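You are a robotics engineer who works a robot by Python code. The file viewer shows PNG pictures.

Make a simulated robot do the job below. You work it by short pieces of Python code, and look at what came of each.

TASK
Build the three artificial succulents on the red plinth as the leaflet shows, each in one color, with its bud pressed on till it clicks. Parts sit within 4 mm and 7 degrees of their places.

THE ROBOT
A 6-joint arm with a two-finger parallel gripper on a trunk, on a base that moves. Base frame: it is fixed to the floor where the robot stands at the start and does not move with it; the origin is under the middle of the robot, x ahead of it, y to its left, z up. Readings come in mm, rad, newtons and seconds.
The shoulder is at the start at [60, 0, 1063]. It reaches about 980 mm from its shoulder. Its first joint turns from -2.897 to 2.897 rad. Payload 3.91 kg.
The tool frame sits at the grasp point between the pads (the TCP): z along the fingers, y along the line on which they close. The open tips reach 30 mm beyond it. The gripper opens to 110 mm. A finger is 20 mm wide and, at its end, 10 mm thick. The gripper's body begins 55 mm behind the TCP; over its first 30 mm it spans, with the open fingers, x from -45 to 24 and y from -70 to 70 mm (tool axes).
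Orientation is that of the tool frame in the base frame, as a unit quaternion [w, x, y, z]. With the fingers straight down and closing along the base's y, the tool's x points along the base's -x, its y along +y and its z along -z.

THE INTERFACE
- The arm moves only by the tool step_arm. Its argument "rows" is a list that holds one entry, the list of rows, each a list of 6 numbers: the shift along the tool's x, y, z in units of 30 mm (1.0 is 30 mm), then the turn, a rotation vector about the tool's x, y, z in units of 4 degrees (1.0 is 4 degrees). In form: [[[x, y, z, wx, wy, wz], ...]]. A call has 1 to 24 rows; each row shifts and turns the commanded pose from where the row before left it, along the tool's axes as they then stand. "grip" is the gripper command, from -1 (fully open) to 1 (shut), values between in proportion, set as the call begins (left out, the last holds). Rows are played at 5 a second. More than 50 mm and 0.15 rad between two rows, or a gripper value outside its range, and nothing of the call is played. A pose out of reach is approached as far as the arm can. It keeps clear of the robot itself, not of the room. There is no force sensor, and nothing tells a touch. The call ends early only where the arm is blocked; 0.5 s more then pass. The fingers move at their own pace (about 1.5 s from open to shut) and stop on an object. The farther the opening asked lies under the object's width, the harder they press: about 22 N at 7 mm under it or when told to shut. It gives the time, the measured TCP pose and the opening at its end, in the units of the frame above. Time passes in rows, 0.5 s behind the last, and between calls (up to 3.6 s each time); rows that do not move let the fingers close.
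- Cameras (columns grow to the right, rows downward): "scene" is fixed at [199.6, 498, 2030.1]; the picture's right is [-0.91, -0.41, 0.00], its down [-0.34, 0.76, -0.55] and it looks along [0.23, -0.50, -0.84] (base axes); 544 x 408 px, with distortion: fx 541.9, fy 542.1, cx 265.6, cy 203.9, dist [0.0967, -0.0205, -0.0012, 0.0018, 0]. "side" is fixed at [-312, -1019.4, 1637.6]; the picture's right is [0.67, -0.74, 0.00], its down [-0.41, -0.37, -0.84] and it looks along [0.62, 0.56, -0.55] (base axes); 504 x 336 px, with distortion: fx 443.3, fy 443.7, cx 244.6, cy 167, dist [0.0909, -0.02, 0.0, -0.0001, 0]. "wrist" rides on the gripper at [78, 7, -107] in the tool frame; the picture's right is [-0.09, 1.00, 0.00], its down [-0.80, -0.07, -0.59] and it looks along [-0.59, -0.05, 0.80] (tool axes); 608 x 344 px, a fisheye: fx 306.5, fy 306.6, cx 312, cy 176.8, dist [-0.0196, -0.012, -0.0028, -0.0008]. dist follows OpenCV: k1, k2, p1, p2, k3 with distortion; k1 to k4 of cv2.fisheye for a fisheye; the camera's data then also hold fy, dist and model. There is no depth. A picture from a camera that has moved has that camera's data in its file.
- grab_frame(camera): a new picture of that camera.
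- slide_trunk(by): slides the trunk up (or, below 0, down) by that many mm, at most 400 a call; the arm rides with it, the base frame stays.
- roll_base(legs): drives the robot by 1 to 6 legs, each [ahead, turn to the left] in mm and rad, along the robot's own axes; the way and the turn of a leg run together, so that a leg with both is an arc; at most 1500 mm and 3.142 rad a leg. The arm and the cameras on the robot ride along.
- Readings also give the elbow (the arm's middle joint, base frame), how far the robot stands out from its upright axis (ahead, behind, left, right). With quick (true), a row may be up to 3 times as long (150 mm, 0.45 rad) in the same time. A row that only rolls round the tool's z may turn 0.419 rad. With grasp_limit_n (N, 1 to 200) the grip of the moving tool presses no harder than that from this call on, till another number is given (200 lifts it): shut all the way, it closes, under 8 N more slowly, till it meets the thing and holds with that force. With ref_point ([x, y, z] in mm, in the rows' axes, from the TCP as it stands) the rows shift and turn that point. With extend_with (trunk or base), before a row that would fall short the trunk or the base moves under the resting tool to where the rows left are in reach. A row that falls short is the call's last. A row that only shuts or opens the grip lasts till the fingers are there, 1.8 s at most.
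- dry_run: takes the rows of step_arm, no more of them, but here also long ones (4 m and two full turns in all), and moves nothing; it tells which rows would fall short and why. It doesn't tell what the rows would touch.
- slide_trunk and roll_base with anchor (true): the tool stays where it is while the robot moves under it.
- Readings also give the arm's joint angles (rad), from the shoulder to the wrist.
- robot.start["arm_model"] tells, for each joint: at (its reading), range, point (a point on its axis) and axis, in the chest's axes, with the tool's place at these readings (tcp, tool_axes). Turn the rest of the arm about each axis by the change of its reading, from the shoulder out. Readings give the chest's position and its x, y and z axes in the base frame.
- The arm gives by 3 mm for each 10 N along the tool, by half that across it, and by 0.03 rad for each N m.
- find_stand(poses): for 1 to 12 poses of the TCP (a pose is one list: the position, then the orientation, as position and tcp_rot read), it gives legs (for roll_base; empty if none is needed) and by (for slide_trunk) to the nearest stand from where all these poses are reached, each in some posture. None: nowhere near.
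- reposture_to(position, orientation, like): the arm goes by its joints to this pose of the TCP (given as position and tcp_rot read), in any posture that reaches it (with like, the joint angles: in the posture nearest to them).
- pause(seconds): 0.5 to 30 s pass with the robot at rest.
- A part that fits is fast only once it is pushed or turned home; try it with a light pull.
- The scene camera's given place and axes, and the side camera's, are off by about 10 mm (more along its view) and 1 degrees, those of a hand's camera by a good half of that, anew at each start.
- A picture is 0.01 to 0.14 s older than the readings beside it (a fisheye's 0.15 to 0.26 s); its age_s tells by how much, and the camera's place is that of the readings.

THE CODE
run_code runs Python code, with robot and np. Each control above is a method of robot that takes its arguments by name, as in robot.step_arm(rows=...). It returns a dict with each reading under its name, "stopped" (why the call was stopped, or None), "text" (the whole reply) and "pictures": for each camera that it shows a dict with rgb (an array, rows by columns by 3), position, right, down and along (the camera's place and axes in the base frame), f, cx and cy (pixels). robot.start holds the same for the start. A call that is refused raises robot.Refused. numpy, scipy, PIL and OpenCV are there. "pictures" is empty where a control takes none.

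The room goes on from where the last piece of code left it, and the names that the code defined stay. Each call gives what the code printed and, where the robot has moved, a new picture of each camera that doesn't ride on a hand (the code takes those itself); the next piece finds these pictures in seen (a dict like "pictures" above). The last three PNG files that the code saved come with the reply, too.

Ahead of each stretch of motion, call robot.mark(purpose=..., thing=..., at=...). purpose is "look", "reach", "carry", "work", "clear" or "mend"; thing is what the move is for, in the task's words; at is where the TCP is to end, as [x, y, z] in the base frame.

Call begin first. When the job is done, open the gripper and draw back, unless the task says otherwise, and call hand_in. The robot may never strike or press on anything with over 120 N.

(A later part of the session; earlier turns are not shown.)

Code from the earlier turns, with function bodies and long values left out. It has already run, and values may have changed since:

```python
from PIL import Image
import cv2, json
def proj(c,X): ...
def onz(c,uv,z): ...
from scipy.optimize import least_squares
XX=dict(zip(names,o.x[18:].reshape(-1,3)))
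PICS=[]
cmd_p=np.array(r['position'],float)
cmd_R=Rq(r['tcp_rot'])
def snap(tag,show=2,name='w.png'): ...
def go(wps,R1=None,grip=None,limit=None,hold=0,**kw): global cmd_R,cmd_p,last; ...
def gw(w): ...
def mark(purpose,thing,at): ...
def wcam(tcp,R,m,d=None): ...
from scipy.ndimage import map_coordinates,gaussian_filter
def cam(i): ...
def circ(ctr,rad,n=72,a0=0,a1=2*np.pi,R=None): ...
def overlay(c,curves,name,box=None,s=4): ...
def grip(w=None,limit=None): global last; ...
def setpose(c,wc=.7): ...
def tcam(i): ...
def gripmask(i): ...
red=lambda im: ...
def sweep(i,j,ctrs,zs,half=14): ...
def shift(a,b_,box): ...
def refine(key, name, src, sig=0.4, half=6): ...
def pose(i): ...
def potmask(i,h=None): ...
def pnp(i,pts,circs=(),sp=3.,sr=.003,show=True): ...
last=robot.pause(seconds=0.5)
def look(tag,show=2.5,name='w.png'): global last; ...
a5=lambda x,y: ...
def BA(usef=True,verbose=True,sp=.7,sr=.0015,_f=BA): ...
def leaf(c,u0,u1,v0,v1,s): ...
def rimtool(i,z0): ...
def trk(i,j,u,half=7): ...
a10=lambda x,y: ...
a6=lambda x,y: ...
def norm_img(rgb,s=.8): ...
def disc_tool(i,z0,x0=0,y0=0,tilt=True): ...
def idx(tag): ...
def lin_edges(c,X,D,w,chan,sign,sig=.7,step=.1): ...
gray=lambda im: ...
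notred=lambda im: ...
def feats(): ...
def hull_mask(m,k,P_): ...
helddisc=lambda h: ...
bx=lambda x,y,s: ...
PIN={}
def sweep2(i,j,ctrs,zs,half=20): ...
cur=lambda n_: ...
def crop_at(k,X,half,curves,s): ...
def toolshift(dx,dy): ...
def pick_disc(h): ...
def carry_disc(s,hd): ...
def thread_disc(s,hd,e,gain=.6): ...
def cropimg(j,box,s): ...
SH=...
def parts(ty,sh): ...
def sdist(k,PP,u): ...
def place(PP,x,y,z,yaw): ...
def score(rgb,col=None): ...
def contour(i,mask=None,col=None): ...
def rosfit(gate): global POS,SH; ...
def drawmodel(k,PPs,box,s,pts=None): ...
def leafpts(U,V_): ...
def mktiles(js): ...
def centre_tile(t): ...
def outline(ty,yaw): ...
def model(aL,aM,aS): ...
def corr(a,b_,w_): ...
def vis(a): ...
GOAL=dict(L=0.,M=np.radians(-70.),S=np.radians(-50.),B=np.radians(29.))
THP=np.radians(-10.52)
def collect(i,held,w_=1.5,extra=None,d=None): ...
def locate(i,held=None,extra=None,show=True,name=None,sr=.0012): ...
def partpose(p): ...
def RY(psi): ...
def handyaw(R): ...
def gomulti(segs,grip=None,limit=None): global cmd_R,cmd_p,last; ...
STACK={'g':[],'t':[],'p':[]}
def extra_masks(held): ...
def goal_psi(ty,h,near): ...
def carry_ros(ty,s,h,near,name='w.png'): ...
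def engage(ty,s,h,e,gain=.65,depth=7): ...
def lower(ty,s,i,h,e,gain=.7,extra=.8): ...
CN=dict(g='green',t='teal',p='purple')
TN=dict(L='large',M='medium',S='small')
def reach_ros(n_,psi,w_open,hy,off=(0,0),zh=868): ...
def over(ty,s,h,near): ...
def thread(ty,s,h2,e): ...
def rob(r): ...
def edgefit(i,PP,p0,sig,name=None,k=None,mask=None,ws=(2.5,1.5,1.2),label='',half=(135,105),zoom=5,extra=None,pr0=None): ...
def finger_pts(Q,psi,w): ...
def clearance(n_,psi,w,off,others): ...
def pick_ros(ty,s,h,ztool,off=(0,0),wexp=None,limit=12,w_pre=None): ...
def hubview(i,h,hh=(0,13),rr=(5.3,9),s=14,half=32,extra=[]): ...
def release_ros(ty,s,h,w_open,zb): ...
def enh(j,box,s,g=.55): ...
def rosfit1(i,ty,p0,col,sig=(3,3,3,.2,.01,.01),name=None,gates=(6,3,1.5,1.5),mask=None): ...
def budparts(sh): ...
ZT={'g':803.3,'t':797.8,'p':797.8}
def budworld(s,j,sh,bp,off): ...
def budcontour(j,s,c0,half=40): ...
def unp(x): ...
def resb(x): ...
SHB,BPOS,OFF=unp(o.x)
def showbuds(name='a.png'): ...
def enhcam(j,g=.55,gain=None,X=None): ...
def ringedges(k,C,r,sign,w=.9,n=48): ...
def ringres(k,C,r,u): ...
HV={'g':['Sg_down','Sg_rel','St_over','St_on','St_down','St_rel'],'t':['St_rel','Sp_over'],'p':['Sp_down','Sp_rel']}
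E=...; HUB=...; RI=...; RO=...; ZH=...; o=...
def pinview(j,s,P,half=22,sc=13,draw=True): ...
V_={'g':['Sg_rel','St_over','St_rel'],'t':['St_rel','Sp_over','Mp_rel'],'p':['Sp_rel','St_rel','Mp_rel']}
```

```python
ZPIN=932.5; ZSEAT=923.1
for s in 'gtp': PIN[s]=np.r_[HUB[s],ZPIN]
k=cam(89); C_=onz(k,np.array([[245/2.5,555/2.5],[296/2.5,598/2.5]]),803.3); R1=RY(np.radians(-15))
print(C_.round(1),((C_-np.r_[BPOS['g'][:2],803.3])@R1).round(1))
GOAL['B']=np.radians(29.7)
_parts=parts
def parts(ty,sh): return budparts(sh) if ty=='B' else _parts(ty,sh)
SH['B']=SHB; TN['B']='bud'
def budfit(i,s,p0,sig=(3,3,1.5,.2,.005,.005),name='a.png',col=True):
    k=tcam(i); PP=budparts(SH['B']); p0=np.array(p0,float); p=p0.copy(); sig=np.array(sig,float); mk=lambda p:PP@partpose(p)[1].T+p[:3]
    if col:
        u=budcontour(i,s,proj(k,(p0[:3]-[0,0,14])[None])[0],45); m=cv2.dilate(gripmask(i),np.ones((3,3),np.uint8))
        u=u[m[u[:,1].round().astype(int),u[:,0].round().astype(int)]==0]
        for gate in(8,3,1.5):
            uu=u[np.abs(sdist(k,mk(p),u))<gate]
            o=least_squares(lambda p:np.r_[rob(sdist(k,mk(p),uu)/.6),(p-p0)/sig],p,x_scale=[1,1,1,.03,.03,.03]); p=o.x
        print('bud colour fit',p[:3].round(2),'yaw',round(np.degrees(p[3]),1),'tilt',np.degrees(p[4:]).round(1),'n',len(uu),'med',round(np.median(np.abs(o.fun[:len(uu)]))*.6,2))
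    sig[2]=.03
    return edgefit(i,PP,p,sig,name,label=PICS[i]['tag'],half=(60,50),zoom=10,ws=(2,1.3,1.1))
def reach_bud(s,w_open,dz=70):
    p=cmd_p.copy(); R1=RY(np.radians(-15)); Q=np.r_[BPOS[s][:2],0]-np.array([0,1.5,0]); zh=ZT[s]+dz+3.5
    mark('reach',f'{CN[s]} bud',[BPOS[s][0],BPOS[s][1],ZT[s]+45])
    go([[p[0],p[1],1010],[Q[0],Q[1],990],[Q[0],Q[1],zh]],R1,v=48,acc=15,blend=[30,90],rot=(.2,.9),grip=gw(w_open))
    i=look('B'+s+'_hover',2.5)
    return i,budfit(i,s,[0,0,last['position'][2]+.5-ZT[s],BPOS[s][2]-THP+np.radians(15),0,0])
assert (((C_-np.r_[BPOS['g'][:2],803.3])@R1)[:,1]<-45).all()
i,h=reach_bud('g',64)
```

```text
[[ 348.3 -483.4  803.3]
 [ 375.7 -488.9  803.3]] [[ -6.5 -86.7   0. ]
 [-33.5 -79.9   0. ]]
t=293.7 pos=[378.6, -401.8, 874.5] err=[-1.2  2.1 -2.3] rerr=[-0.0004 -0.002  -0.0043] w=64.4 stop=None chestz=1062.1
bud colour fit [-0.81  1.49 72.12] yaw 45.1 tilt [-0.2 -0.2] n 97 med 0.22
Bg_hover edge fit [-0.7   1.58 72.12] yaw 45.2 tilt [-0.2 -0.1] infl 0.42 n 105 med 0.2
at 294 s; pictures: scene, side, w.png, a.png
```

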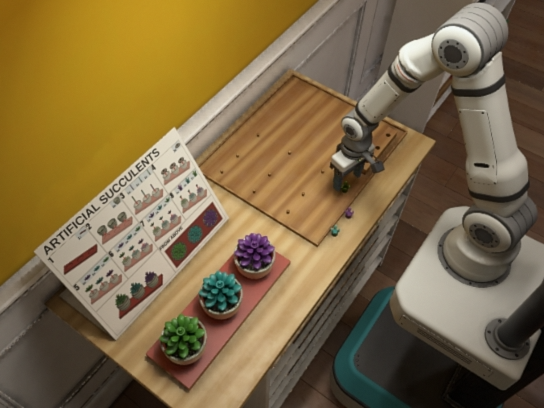

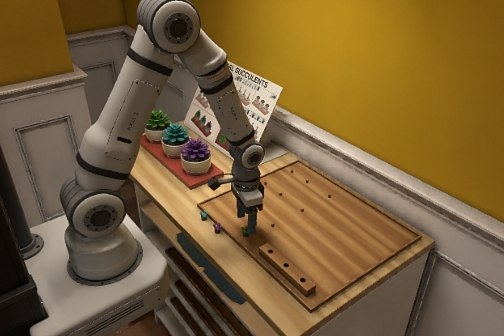

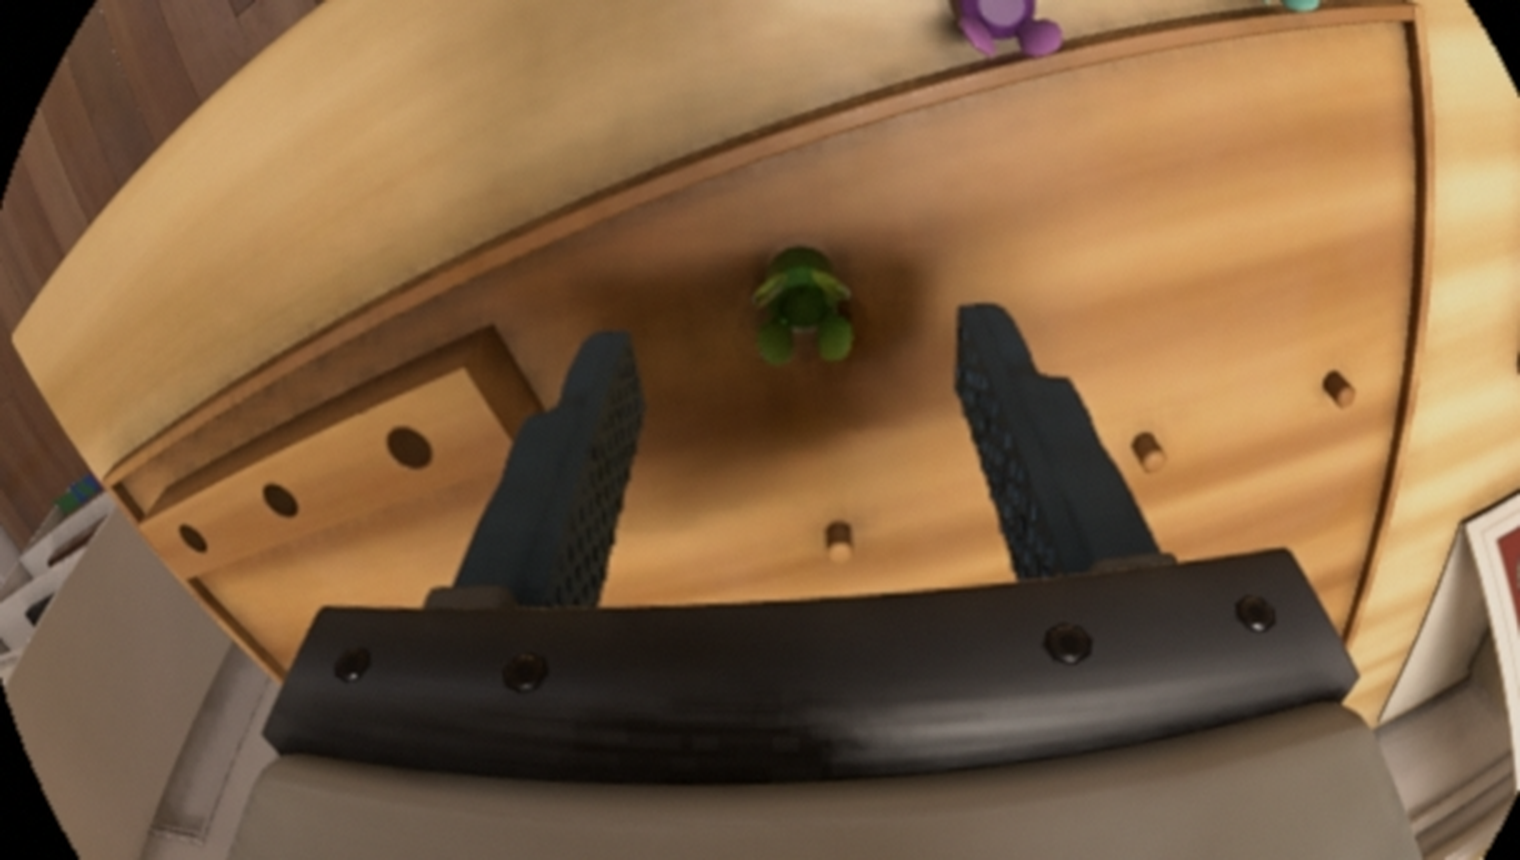

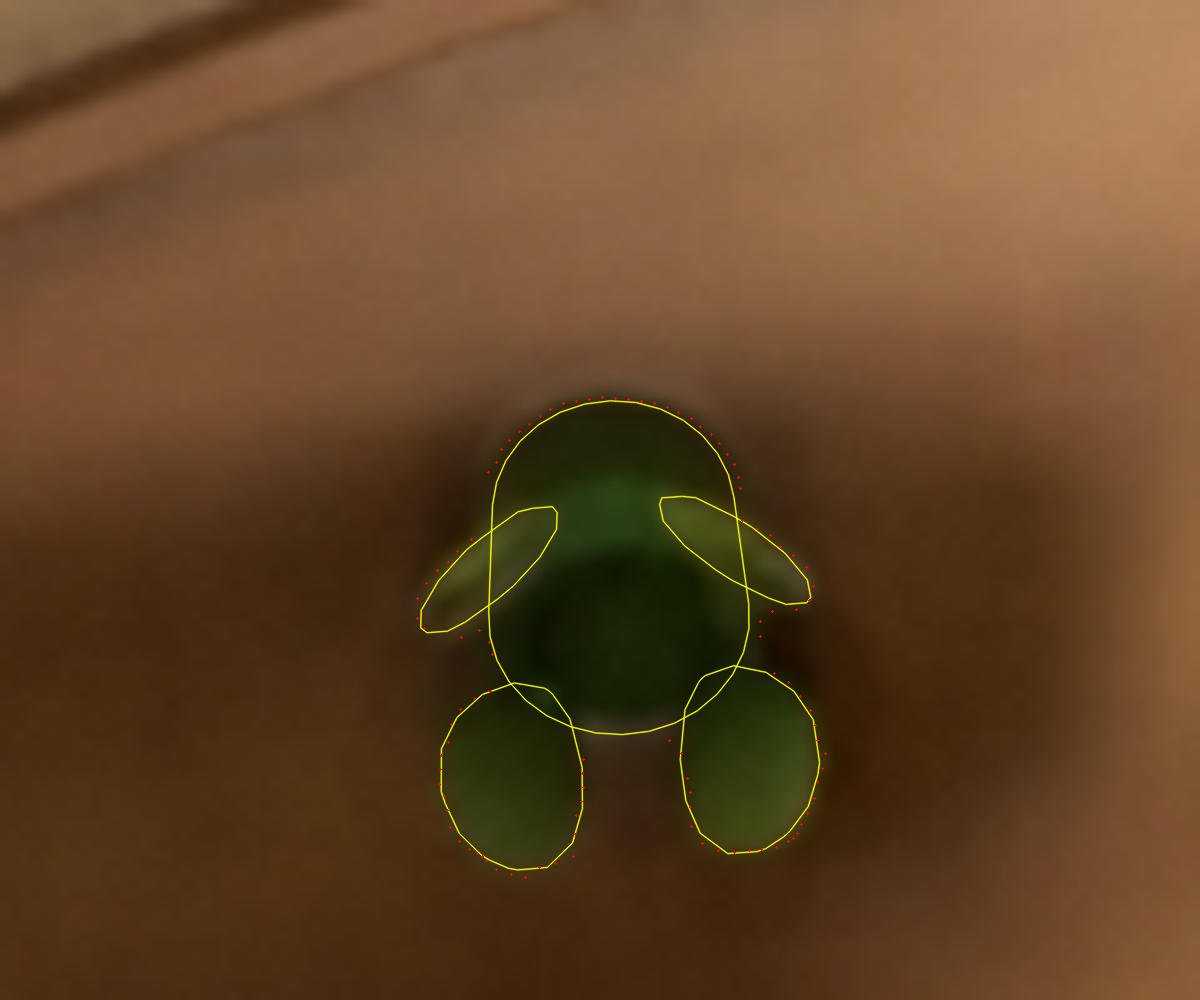

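```python
def pick_bud(s,h,ztool=43.5,w_pre=None):
    T=cmd_p+cmd_R@np.array([h[0]*.8,h[1]*.8,h[2]-ztool])
    go([[T[0],T[1],cmd_p[2]-12],T],None,v=10,acc=5,blend=8,grip=None if w_pre is None else gw(w_pre))
    grip(None,limit=22)
    c=snap(f'B{s}_grip',2.5); setpose(c,.5); i=len(PICS)-1
    return i,budfit(i,s,[0,0,ztool,np.radians(45),0,0],(3,3,1.5,.2,.03,.03))
i,hB=pick_bud('g',h,w_pre=34)
```

```text
t=295.6 pos=[380.4, -402.4, 845.0] err=[-0.5  0.6 -3.2] rerr=[ 0.     -0.     -0.0043] w=34.3 stop=None chestz=1062.1
t=296.2 pos=[380.2, -402.4, 845.0] err=[-0.7  0.6 -3.2] rerr=[ 0.     -0.     -0.0043] w=20.3 stop=None chestz=1062.1
bud colour fit [-2.36 -0.65 45.66] yaw 42.4 tilt [-4.  -2.3] n 66 med 0.36
Bg_grip edge fit [-1.6  -0.61 45.66] yaw 40.1 tilt [-3.8  2. ] infl 0.58 n 74 med 0.19
at 296 s; pictures: scene, side, w.png, a.png
```

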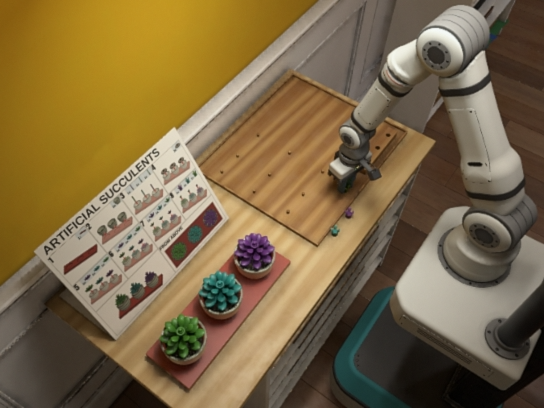

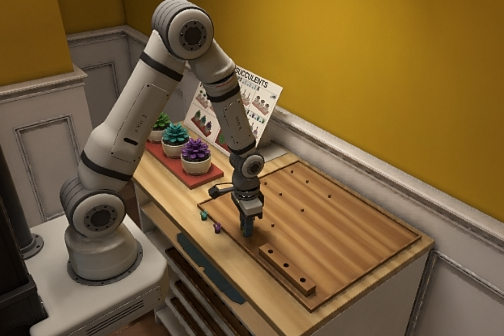

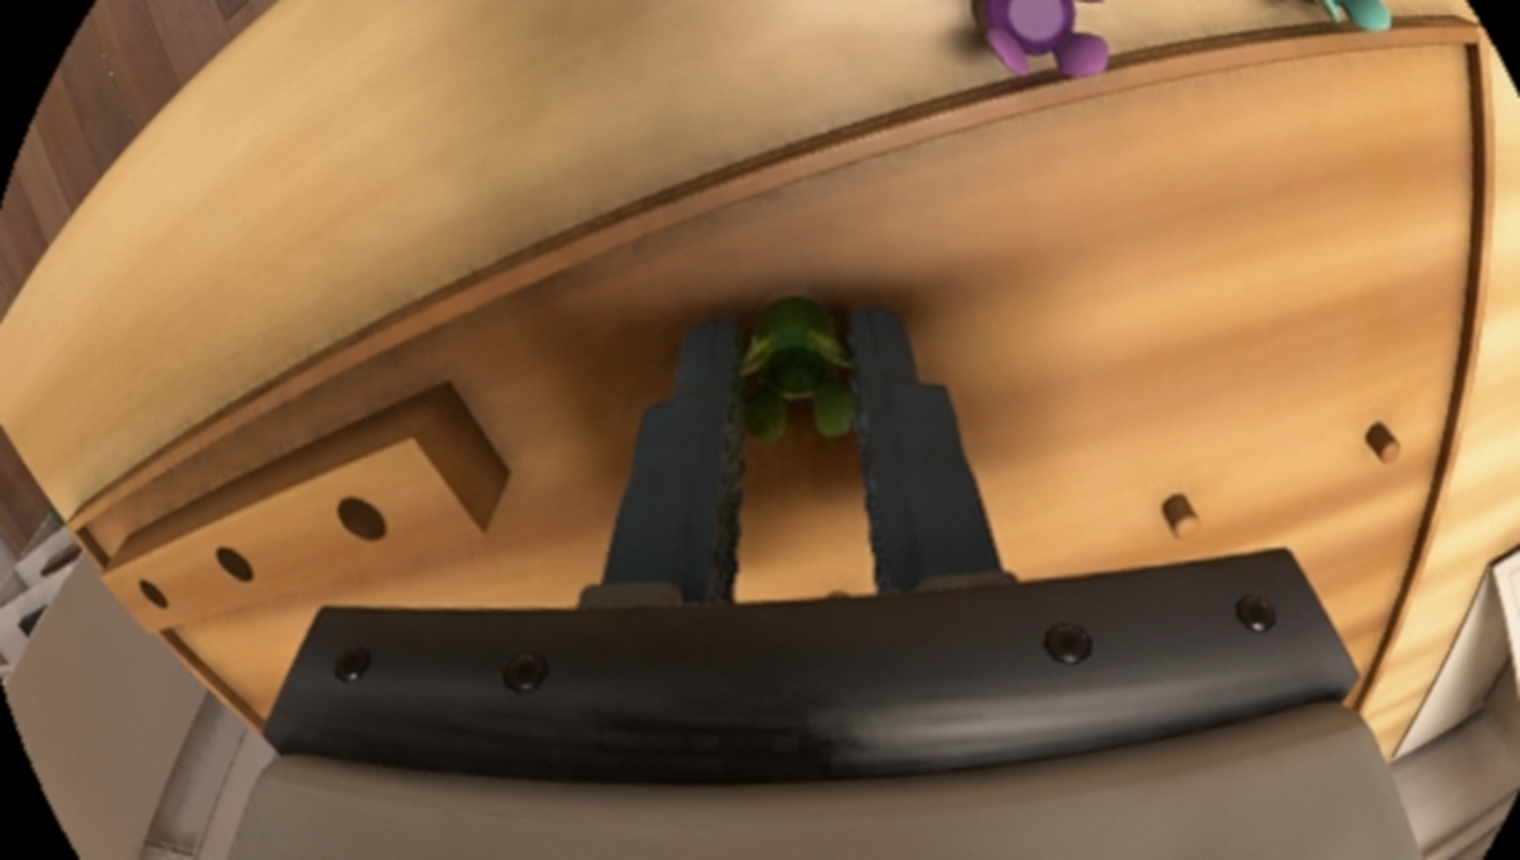

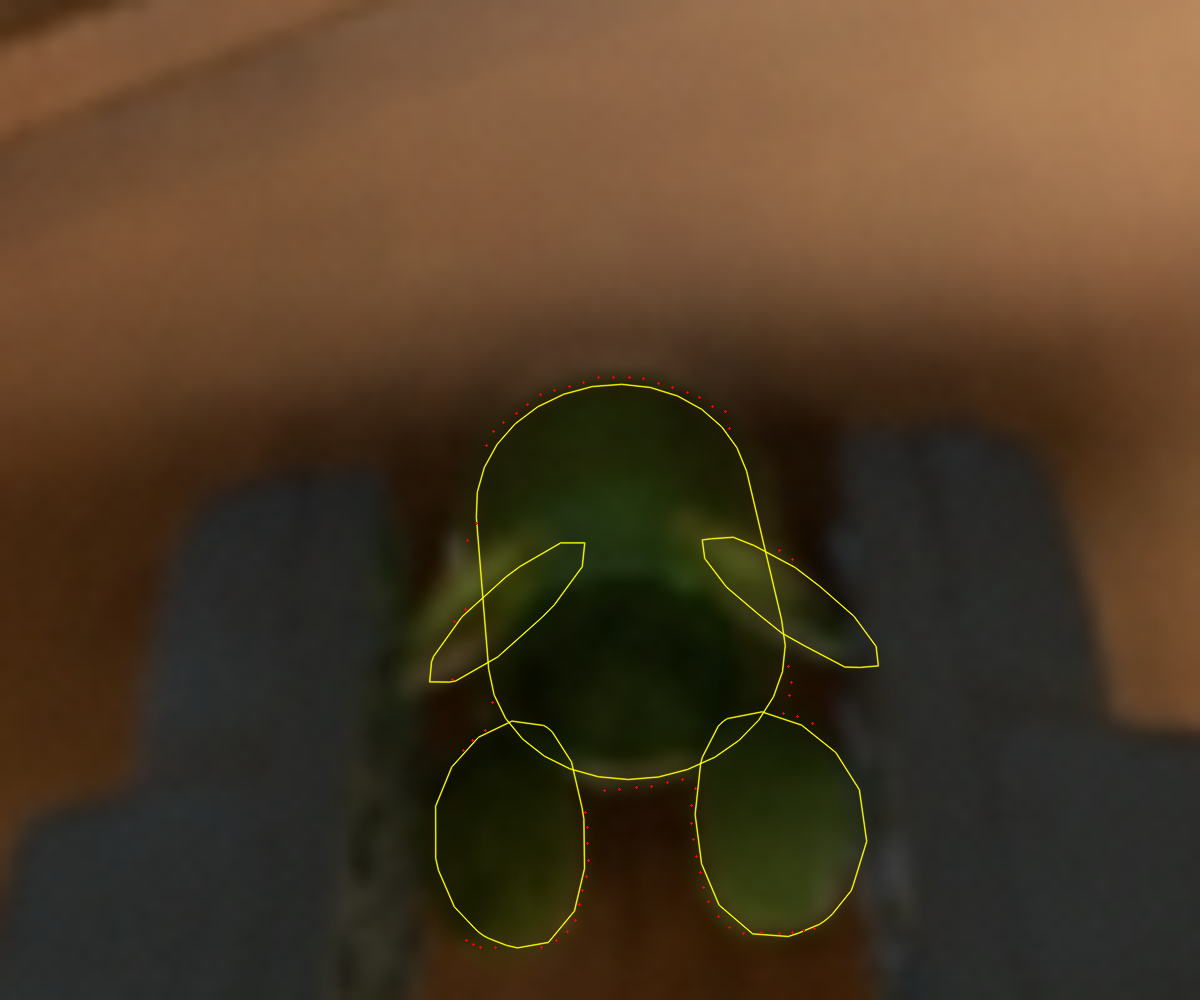

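```python
SH['B']=np.array([8.,11,5,16,6.42,14.94,11.95,26.7,4.78,.28,.19])
def budview(j,h,half=36,sc=12,draw=True,gain=None,extra=None,dv=0):
    k=tcam(j); t,Rm=partpose(h); c0=proj(k,(t+Rm@[0,0,10])[None])[0].astype(int); c0[1]+=dv; a=k['rgb']/255.
    g=gain or .6/np.percentile(a[c0[1]-10:c0[1]+25,c0[0]-14:c0[0]+14].max(-1),90); k['rgb']=np.clip(a*g,0,1)**.8*255
    box=(c0[0]-half,c0[1]-half,c0[0]+half,c0[1]+half)
    if not draw: return overlay(k,[],None,box,sc)
    sh=SH['B']; pts=np.vstack([circ([0,0,sh[1]],sh[0],40),circ([0,0,sh[3]],sh[2],30)])@Rm.T+t
    if extra is not None: pts=np.vstack([pts,extra])
    return drawmodel(k,[budparts(sh)@Rm.T+t],box,sc,proj(k,pts))
jh=idx('Bg_hover'); jg=idx('Bg_grip')
hB=np.array([-.2,0,42.4,np.radians(45),0,0])
Image.fromarray(np.vstack([np.hstack([budview(j,p,draw=d) for d in(0,1)]) for j,p in((jh,h),(jg,hB))])).save('a.png')
```

```text
at 296 s; pictures: a.png
```

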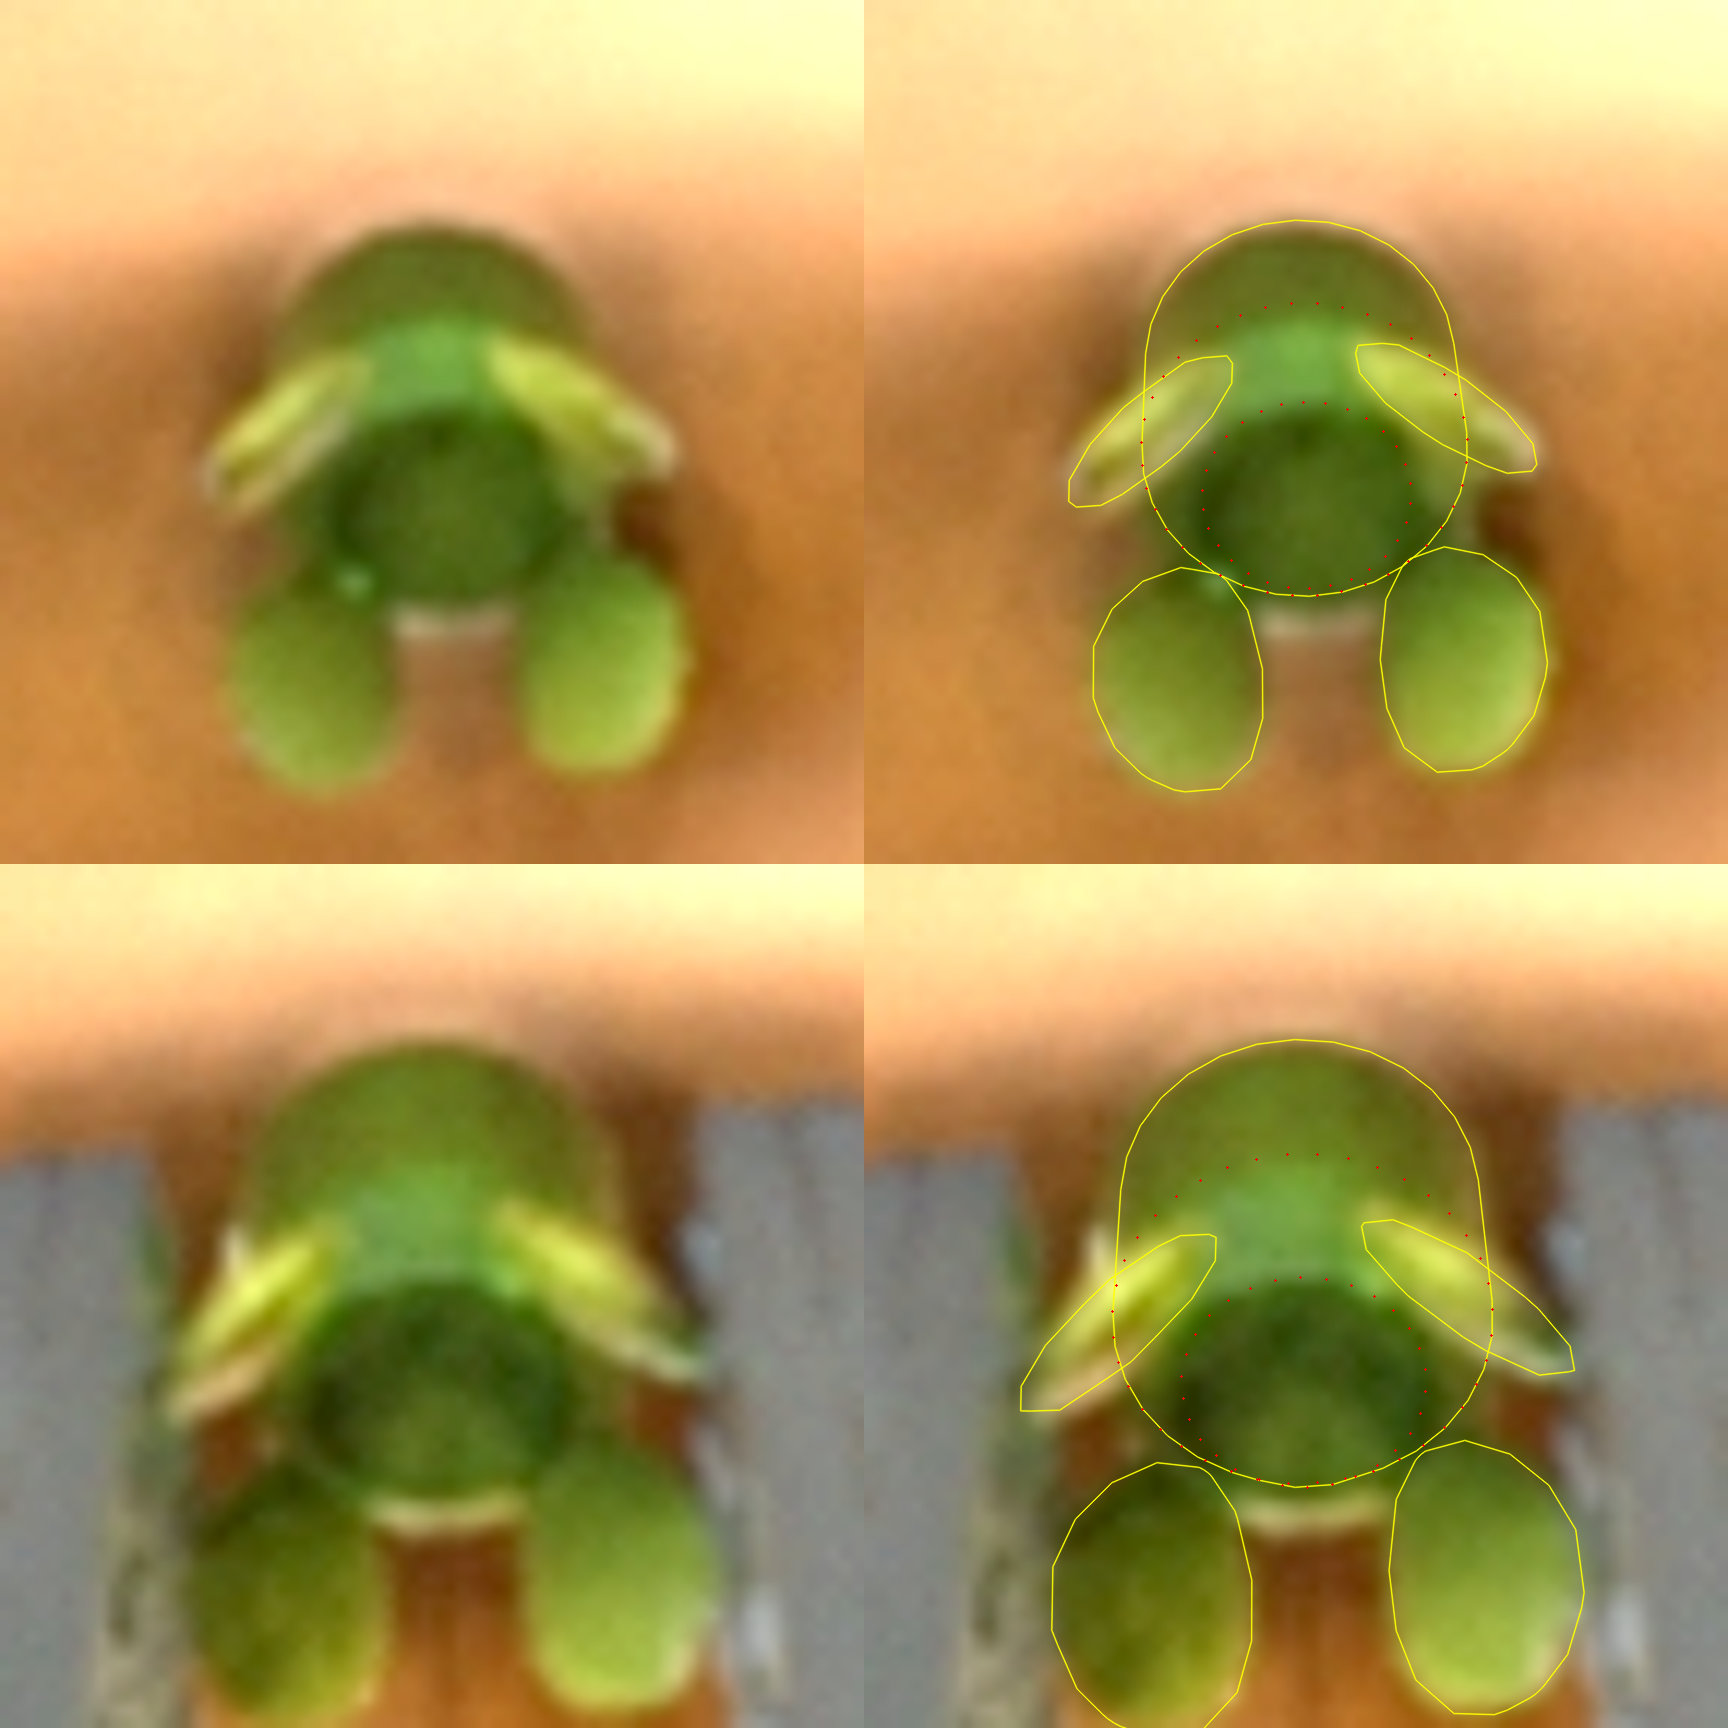

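```python
SH['B']=np.array([7.9,13,5.3,17.5,6.42,14.94,11.9,26.5,4.75,.28,.19])
hB=np.array([-.5,0,42.8,np.radians(45),0,0])
for s in 'gtp': STACK[s]=[(ty,{'L':885,'M':897.8,'S':910.8}[ty],y) for ty,z,y in STACK[s]]
LAND={'g':np.array([0.1,1.4,-3.8]),'t':np.array([-1.0,2.2,-3.5]),'p':np.array([-1.0,.6,-1.8])}
def ringpts(i,s):
    t_,R_=pose(i); X=np.vstack([circ([*PIN[s][:2],ZSEAT],r,n) for r,n in((RO,60),(RI,40))]); return (X-t_)@R_
def budcheck(i,s,h,name='a.png'):
    t_,R_=locate(i,None,extra_masks(('B',h))); e=R_.T@(PIN[s]-t_)-h[:3]; b=t_+R_@h[:3]
    print('to pin (tool)',e.round(2),'base',b.round(2),'above seat',round(b[2]-ZSEAT,2))
    Image.fromarray(np.hstack([budview(i,h,draw=0,half=40,sc=11),budview(i,h,extra=ringpts(i,s),half=40,sc=11)])).save(name); return e
def over_bud(s,h,gap=4):
    R1=RY(GOAL['B']-h[3]); T=PIN[s]+[0,0,gap]-R1@h[:3]-LAND[s]; p=cmd_p.copy()
    mark('carry',f'{CN[s]} bud',[PIN[s][0],PIN[s][1],ZSEAT+h[2]])
    go([[p[0],p[1],T[2]+30],[T[0],T[1],T[2]+30],T],R1,v=49,acc=15,blend=[80,26],rot=(.15,.85))
    i=look(f'B{s}_over',2.5); return i,budcheck(i,s,h)
i,e=over_bud('g',hB)
```

```text
t=300.5 pos=[544.6, 184.3, 979.4] err=[ 0.9  2.5 -3.7] rerr=[ 0.     -0.      0.0009] w=20.2 stop=None chestz=1062.1
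Bg_over true [544.71 184.39 979.63] -cmd [ 1.02  2.57 -3.47] -read [ 0.21  0.49 -0.17] rot [-0.0005 -0.0002 -0.    ] {'rimg': (21, -0.29), 'rimt': (36, -0.09), 'rimp': (34, 0.07), 'plAplB': (4, 0.25), 'plBplC': (80, -0.0), 'plCplD': (18, 0.53), 'plDplA': (10, -0.1)}
to pin (tool) [ 0.33 -1.44  4.33] base [545.17 184.16 936.83] above seat 13.73
at 301 s; pictures: scene, side, w.png, a.png
```

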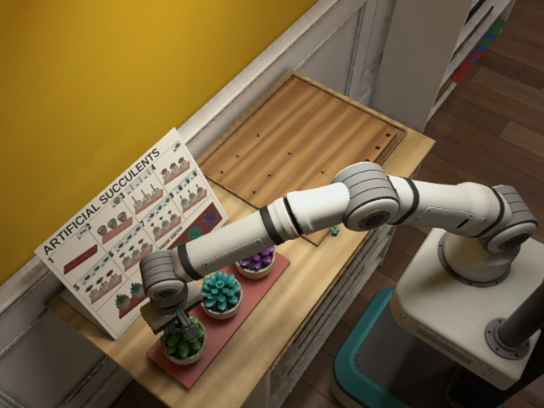

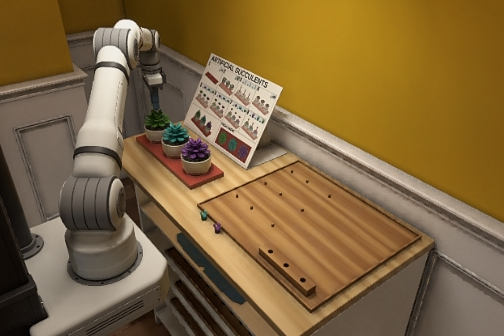

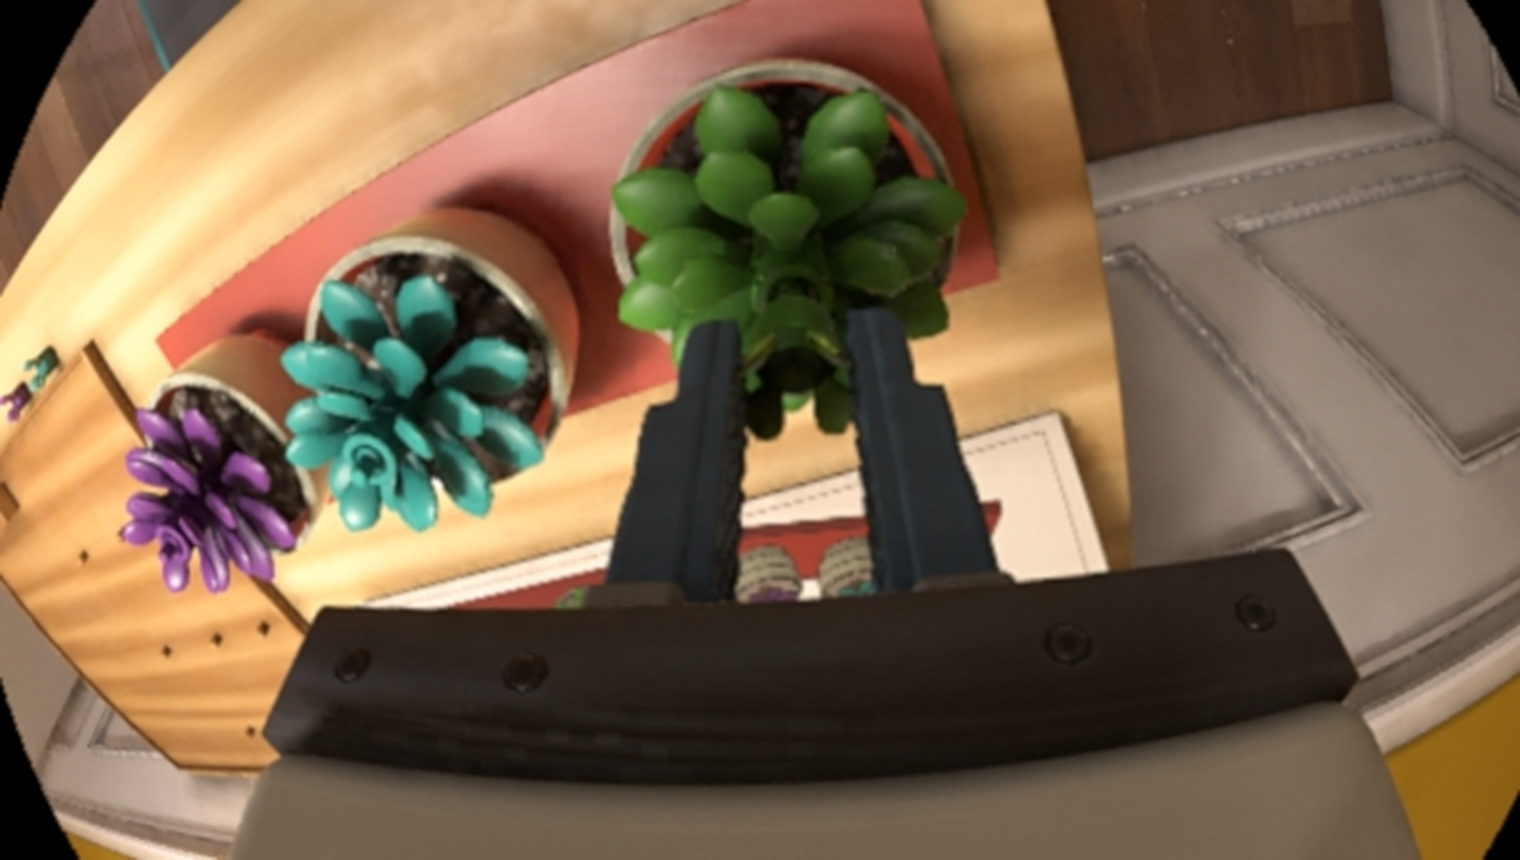

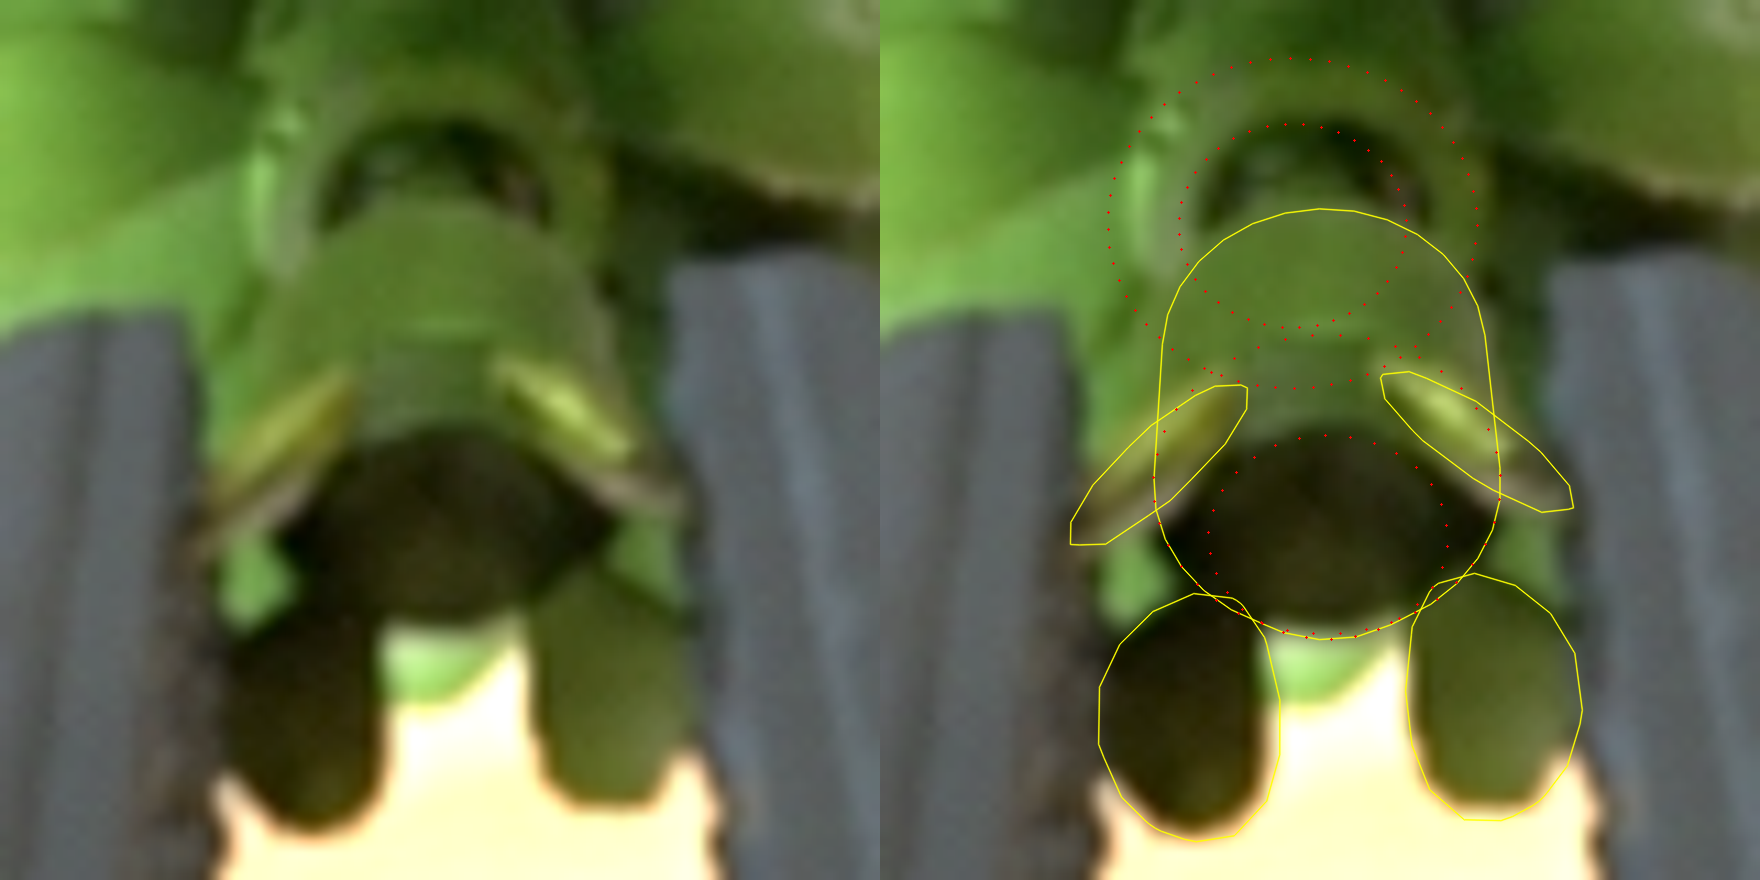

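```python
def hubfit(i,s,h,C0=None,w0=1.4):
    k=cam(i); kt=tcam(i); Q=budparts(SH['B'])@partpose(h)[1].T+h[:3]; C=PIN[s][:2].copy() if C0 is None else C0.copy(); m=gripmask(i)
    for it in range(4):
        E=[]
        for r,sg in((RI,1),(RO,-1)):
            u,st=ringedges(k,np.r_[C,ZSEAT],r,sg,w=w0 if it==0 else .7,n=72)
            ok=(sdist(kt,Q,u)>1.8)&(m[u[:,1].round().astype(int),u[:,0].round().astype(int)]==0); E.append((r,u[ok],np.clip(st[ok]/.5,.2,1)))
        o=least_squares(lambda x:np.concatenate([rob(ringres(k,np.r_[x,ZSEAT],r,u)/.2*wt) for r,u,wt in E if len(u)]+[(x-PIN[s][:2])/1.5]),C); C=o.x
    print('hub seen at',C.round(2),'vs stored',(C-PIN[s][:2]).round(2),[len(u) for r,u,wt in E],'med',round(np.median(np.abs(o.fun))*.2,2)); return C
def budcheck(i,s,h,name='a.png',fit=True,loc=True):
    t_,R_=locate(i,None,extra_masks(('B',h))) if loc else pose(i)
    C=hubfit(i,s,h) if fit else PIN[s][:2]
    e=R_.T@(np.r_[C,ZPIN]-t_)-h[:3]; b=t_+R_@h[:3]
    print('to pin (tool)',e.round(2),'base',b.round(2),'above seat',round(b[2]-ZSEAT,2))
    X=(np.vstack([circ([*C,ZSEAT],r,n) for r,n in((RO,60),(RI,40))])-t_)@R_
    Image.fromarray(np.hstack([budview(i,h,draw=0,half=40,sc=11),budview(i,h,extra=X,half=40,sc=11)])).save(name); return e
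e=budcheck(i,'g',hB,loc=False)
```

```text
hub seen at [544.42 184.13] vs stored [0.17 1.12] [38, 28] med 0.13
to pin (tool) [ 0.67 -0.35  4.33] base [545.17 184.16 936.83] above seat 13.73
at 301 s; pictures: a.png
```

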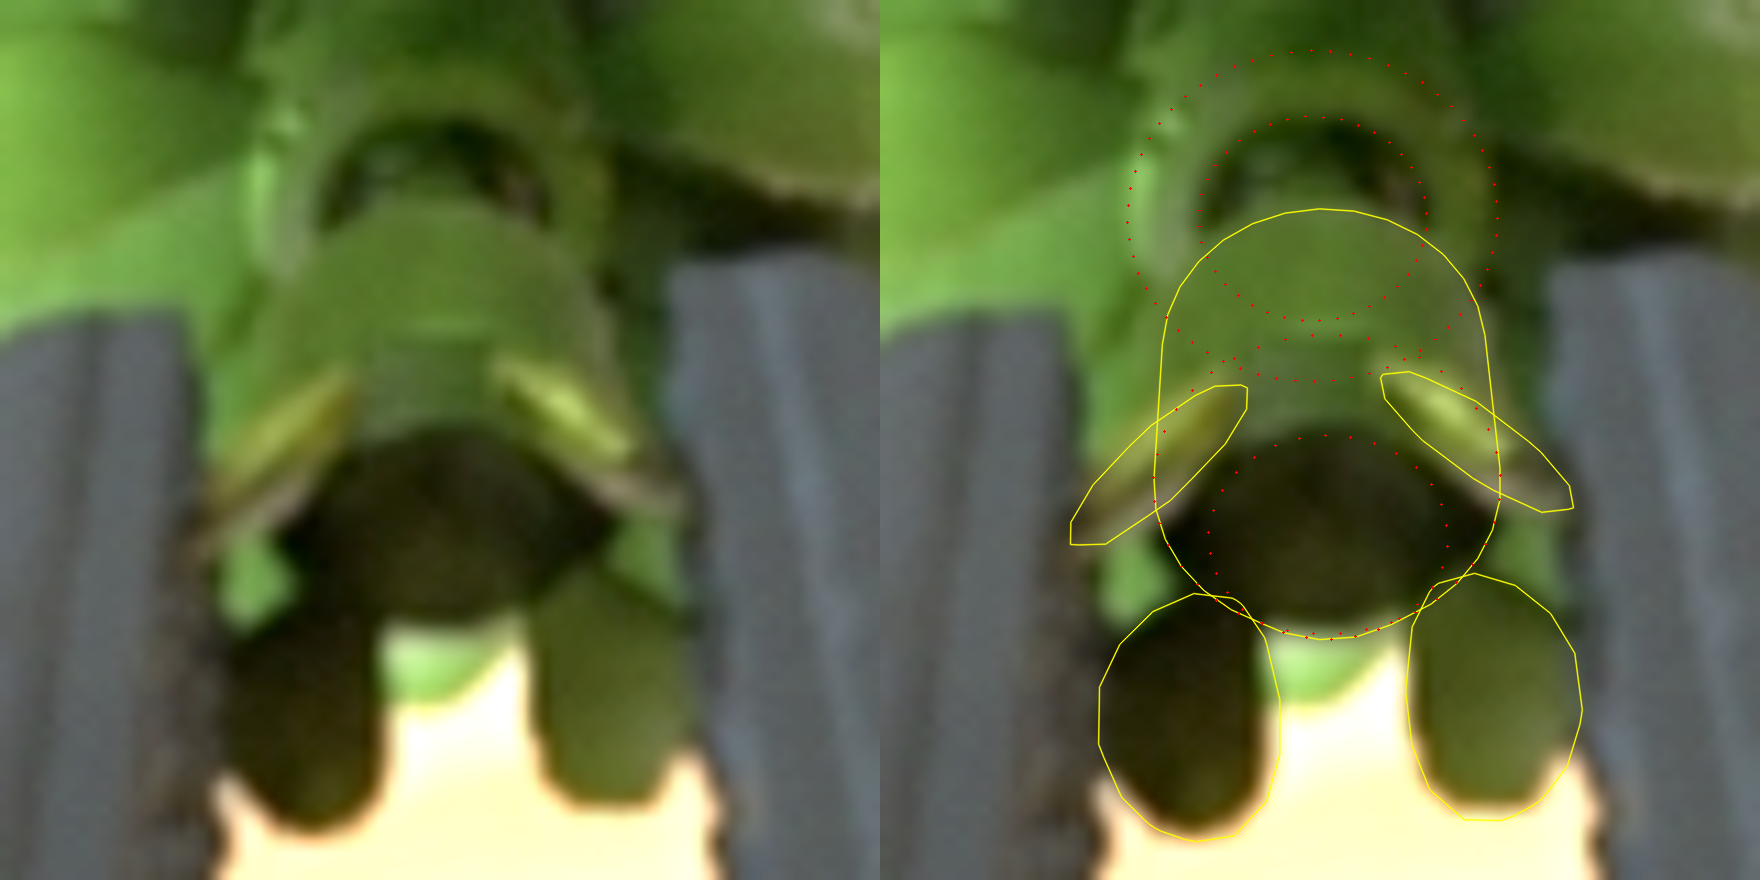

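```python
def bud_engage(s,h,e,depth=4,gain=.65):
    T=cmd_p+cmd_R@np.r_[e[:2]*gain,0]; z=cmd_p[2]-e[2]-depth
    go([[T[0],T[1],cmd_p[2]-2],[T[0],T[1],z]],None,v=2.5,acc=3,blend=1.5)
    i=look(f'B{s}_on',0); return i,budcheck(i,s,h)
PIN['g'][:2]=[544.4,183.8]
i,e=bud_engage('g',hB,e)
```

```text
t=302.0 pos=[541.7, 183.3, 970.6] err=[-1.5  1.5 -4.2] rerr=[ 0.     -0.      0.0009] w=20.2 stop=None chestz=1062.1
Bg_on true [543.63 183.76 970.07] -cmd [ 0.43  1.95 -4.7 ] -read [ 1.63  0.06 -0.03] rot [-0.0007  0.     -0.0004] {'rimg': (21, -0.32), 'rimt': (36, -0.06), 'rimp': (28, -0.02), 'plAplB': (4, 0.05), 'plBplC': (81, -0.1), 'plCplD': (15, 0.38), 'plDplA': (9, -0.19)}
hub seen at [543.51 182.44] vs stored [-0.89 -1.36] [0, 20] med 0.08
to pin (tool) [ 0.04 -1.22 -5.23] base [544.08 183.51 927.27] above seat 4.17
at 303 s; pictures: scene, side, a.png
```

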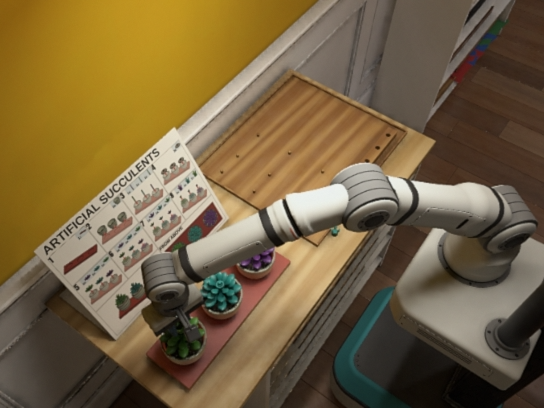

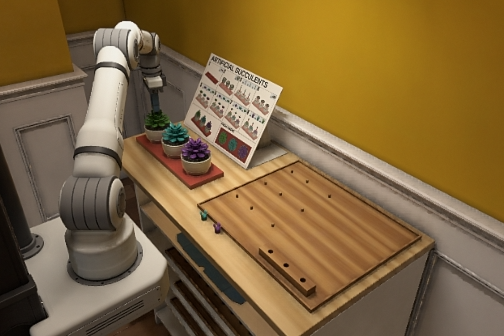

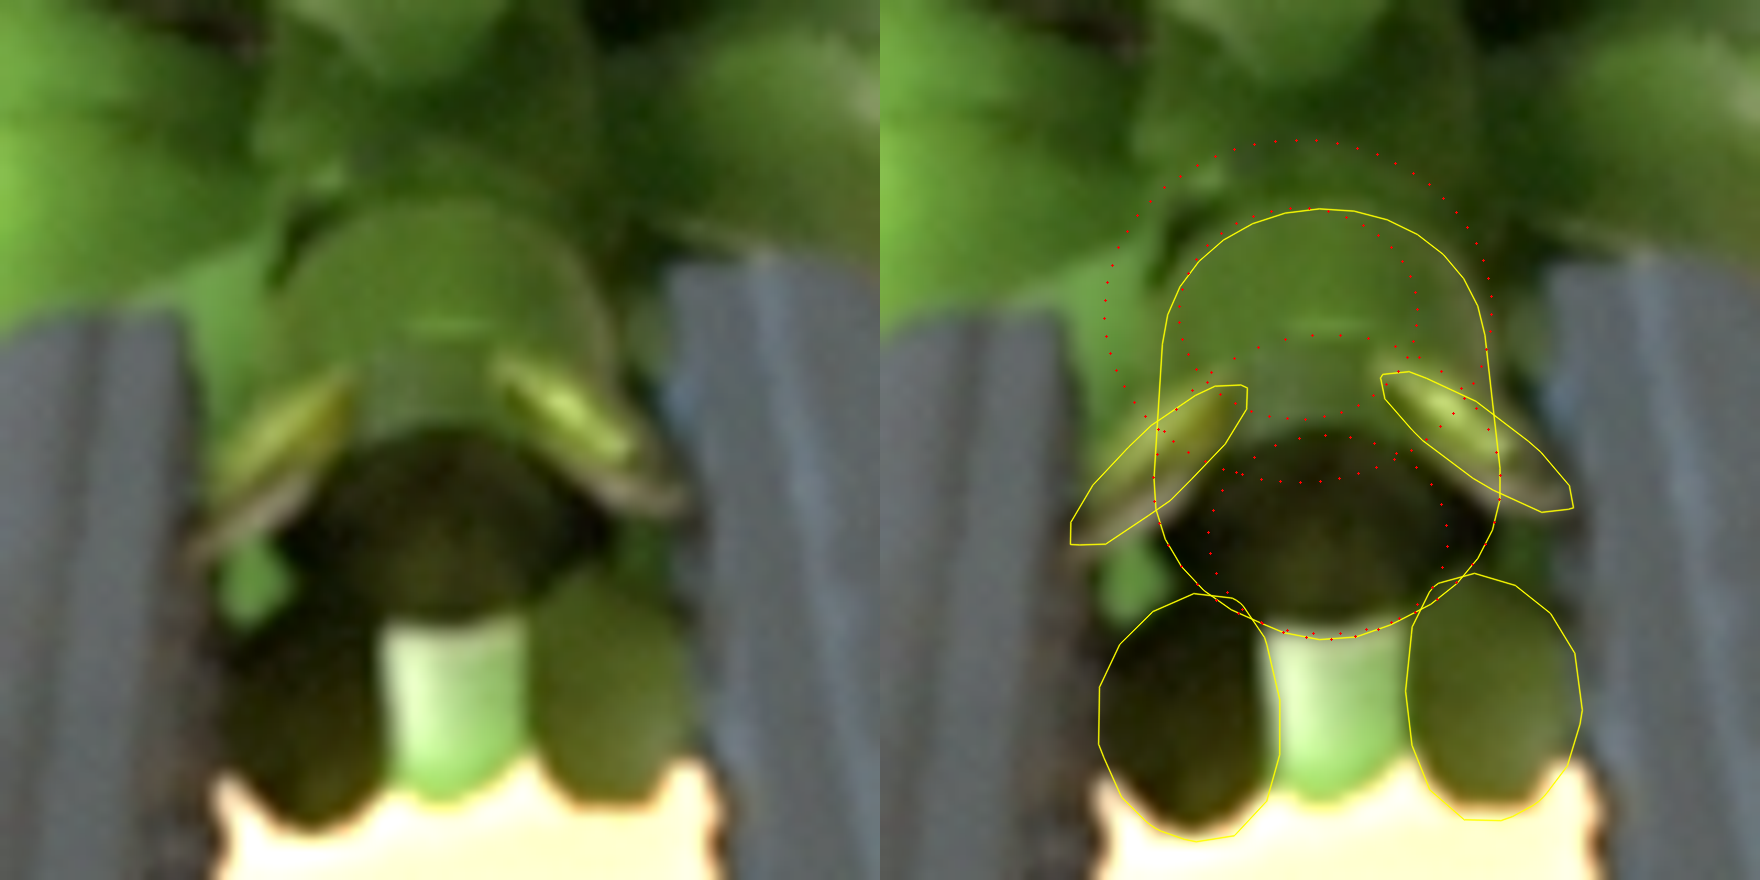

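```python
mark('work','green bud',[XX['rimg'][0],XX['rimg'][1],ZSEAT+hB[2]])
t_,R_=pose(i); b=t_+R_@hB[:3]; d=(XX['rimg']-b)[:2]*.65
z=cmd_p[2]-(b[2]-ZSEAT)-1.0
go([[cmd_p[0]+d[0],cmd_p[1]+d[1],cmd_p[2]-2],[cmd_p[0]+d[0],cmd_p[1]+d[1],z]],None,v=2.5,acc=3,blend=1.5)
i=look('Bg_press1',0); e=budcheck(i,'g',hB,fit=False)
```

```text
t=303.4 pos=[544.8, 182.5, 965.8] err=[ 0.8  2.1 -3.8] rerr=[ 0.     -0.      0.0009] w=20.2 stop=None chestz=1062.1
Bg_press1 true [544.87 182.87 965.81] -cmd [ 0.84  2.49 -3.79] -read [-0.13  0.37  0.11] rot [-0.0008  0.0001 -0.0006] {'rimg': (20, -0.25), 'rimt': (35, -0.0), 'rimp': (28, 0.02), 'plAplB': (4, 0.07), 'plBplC': (80, -0.03), 'plCplD': (16, 0.52), 'plDplA': (10, -0.12)}
to pin (tool) [ 1.33  0.66 -9.49] base [545.31 182.62 923.01] above seat -0.09
at 304 s; pictures: scene, side, a.png
```

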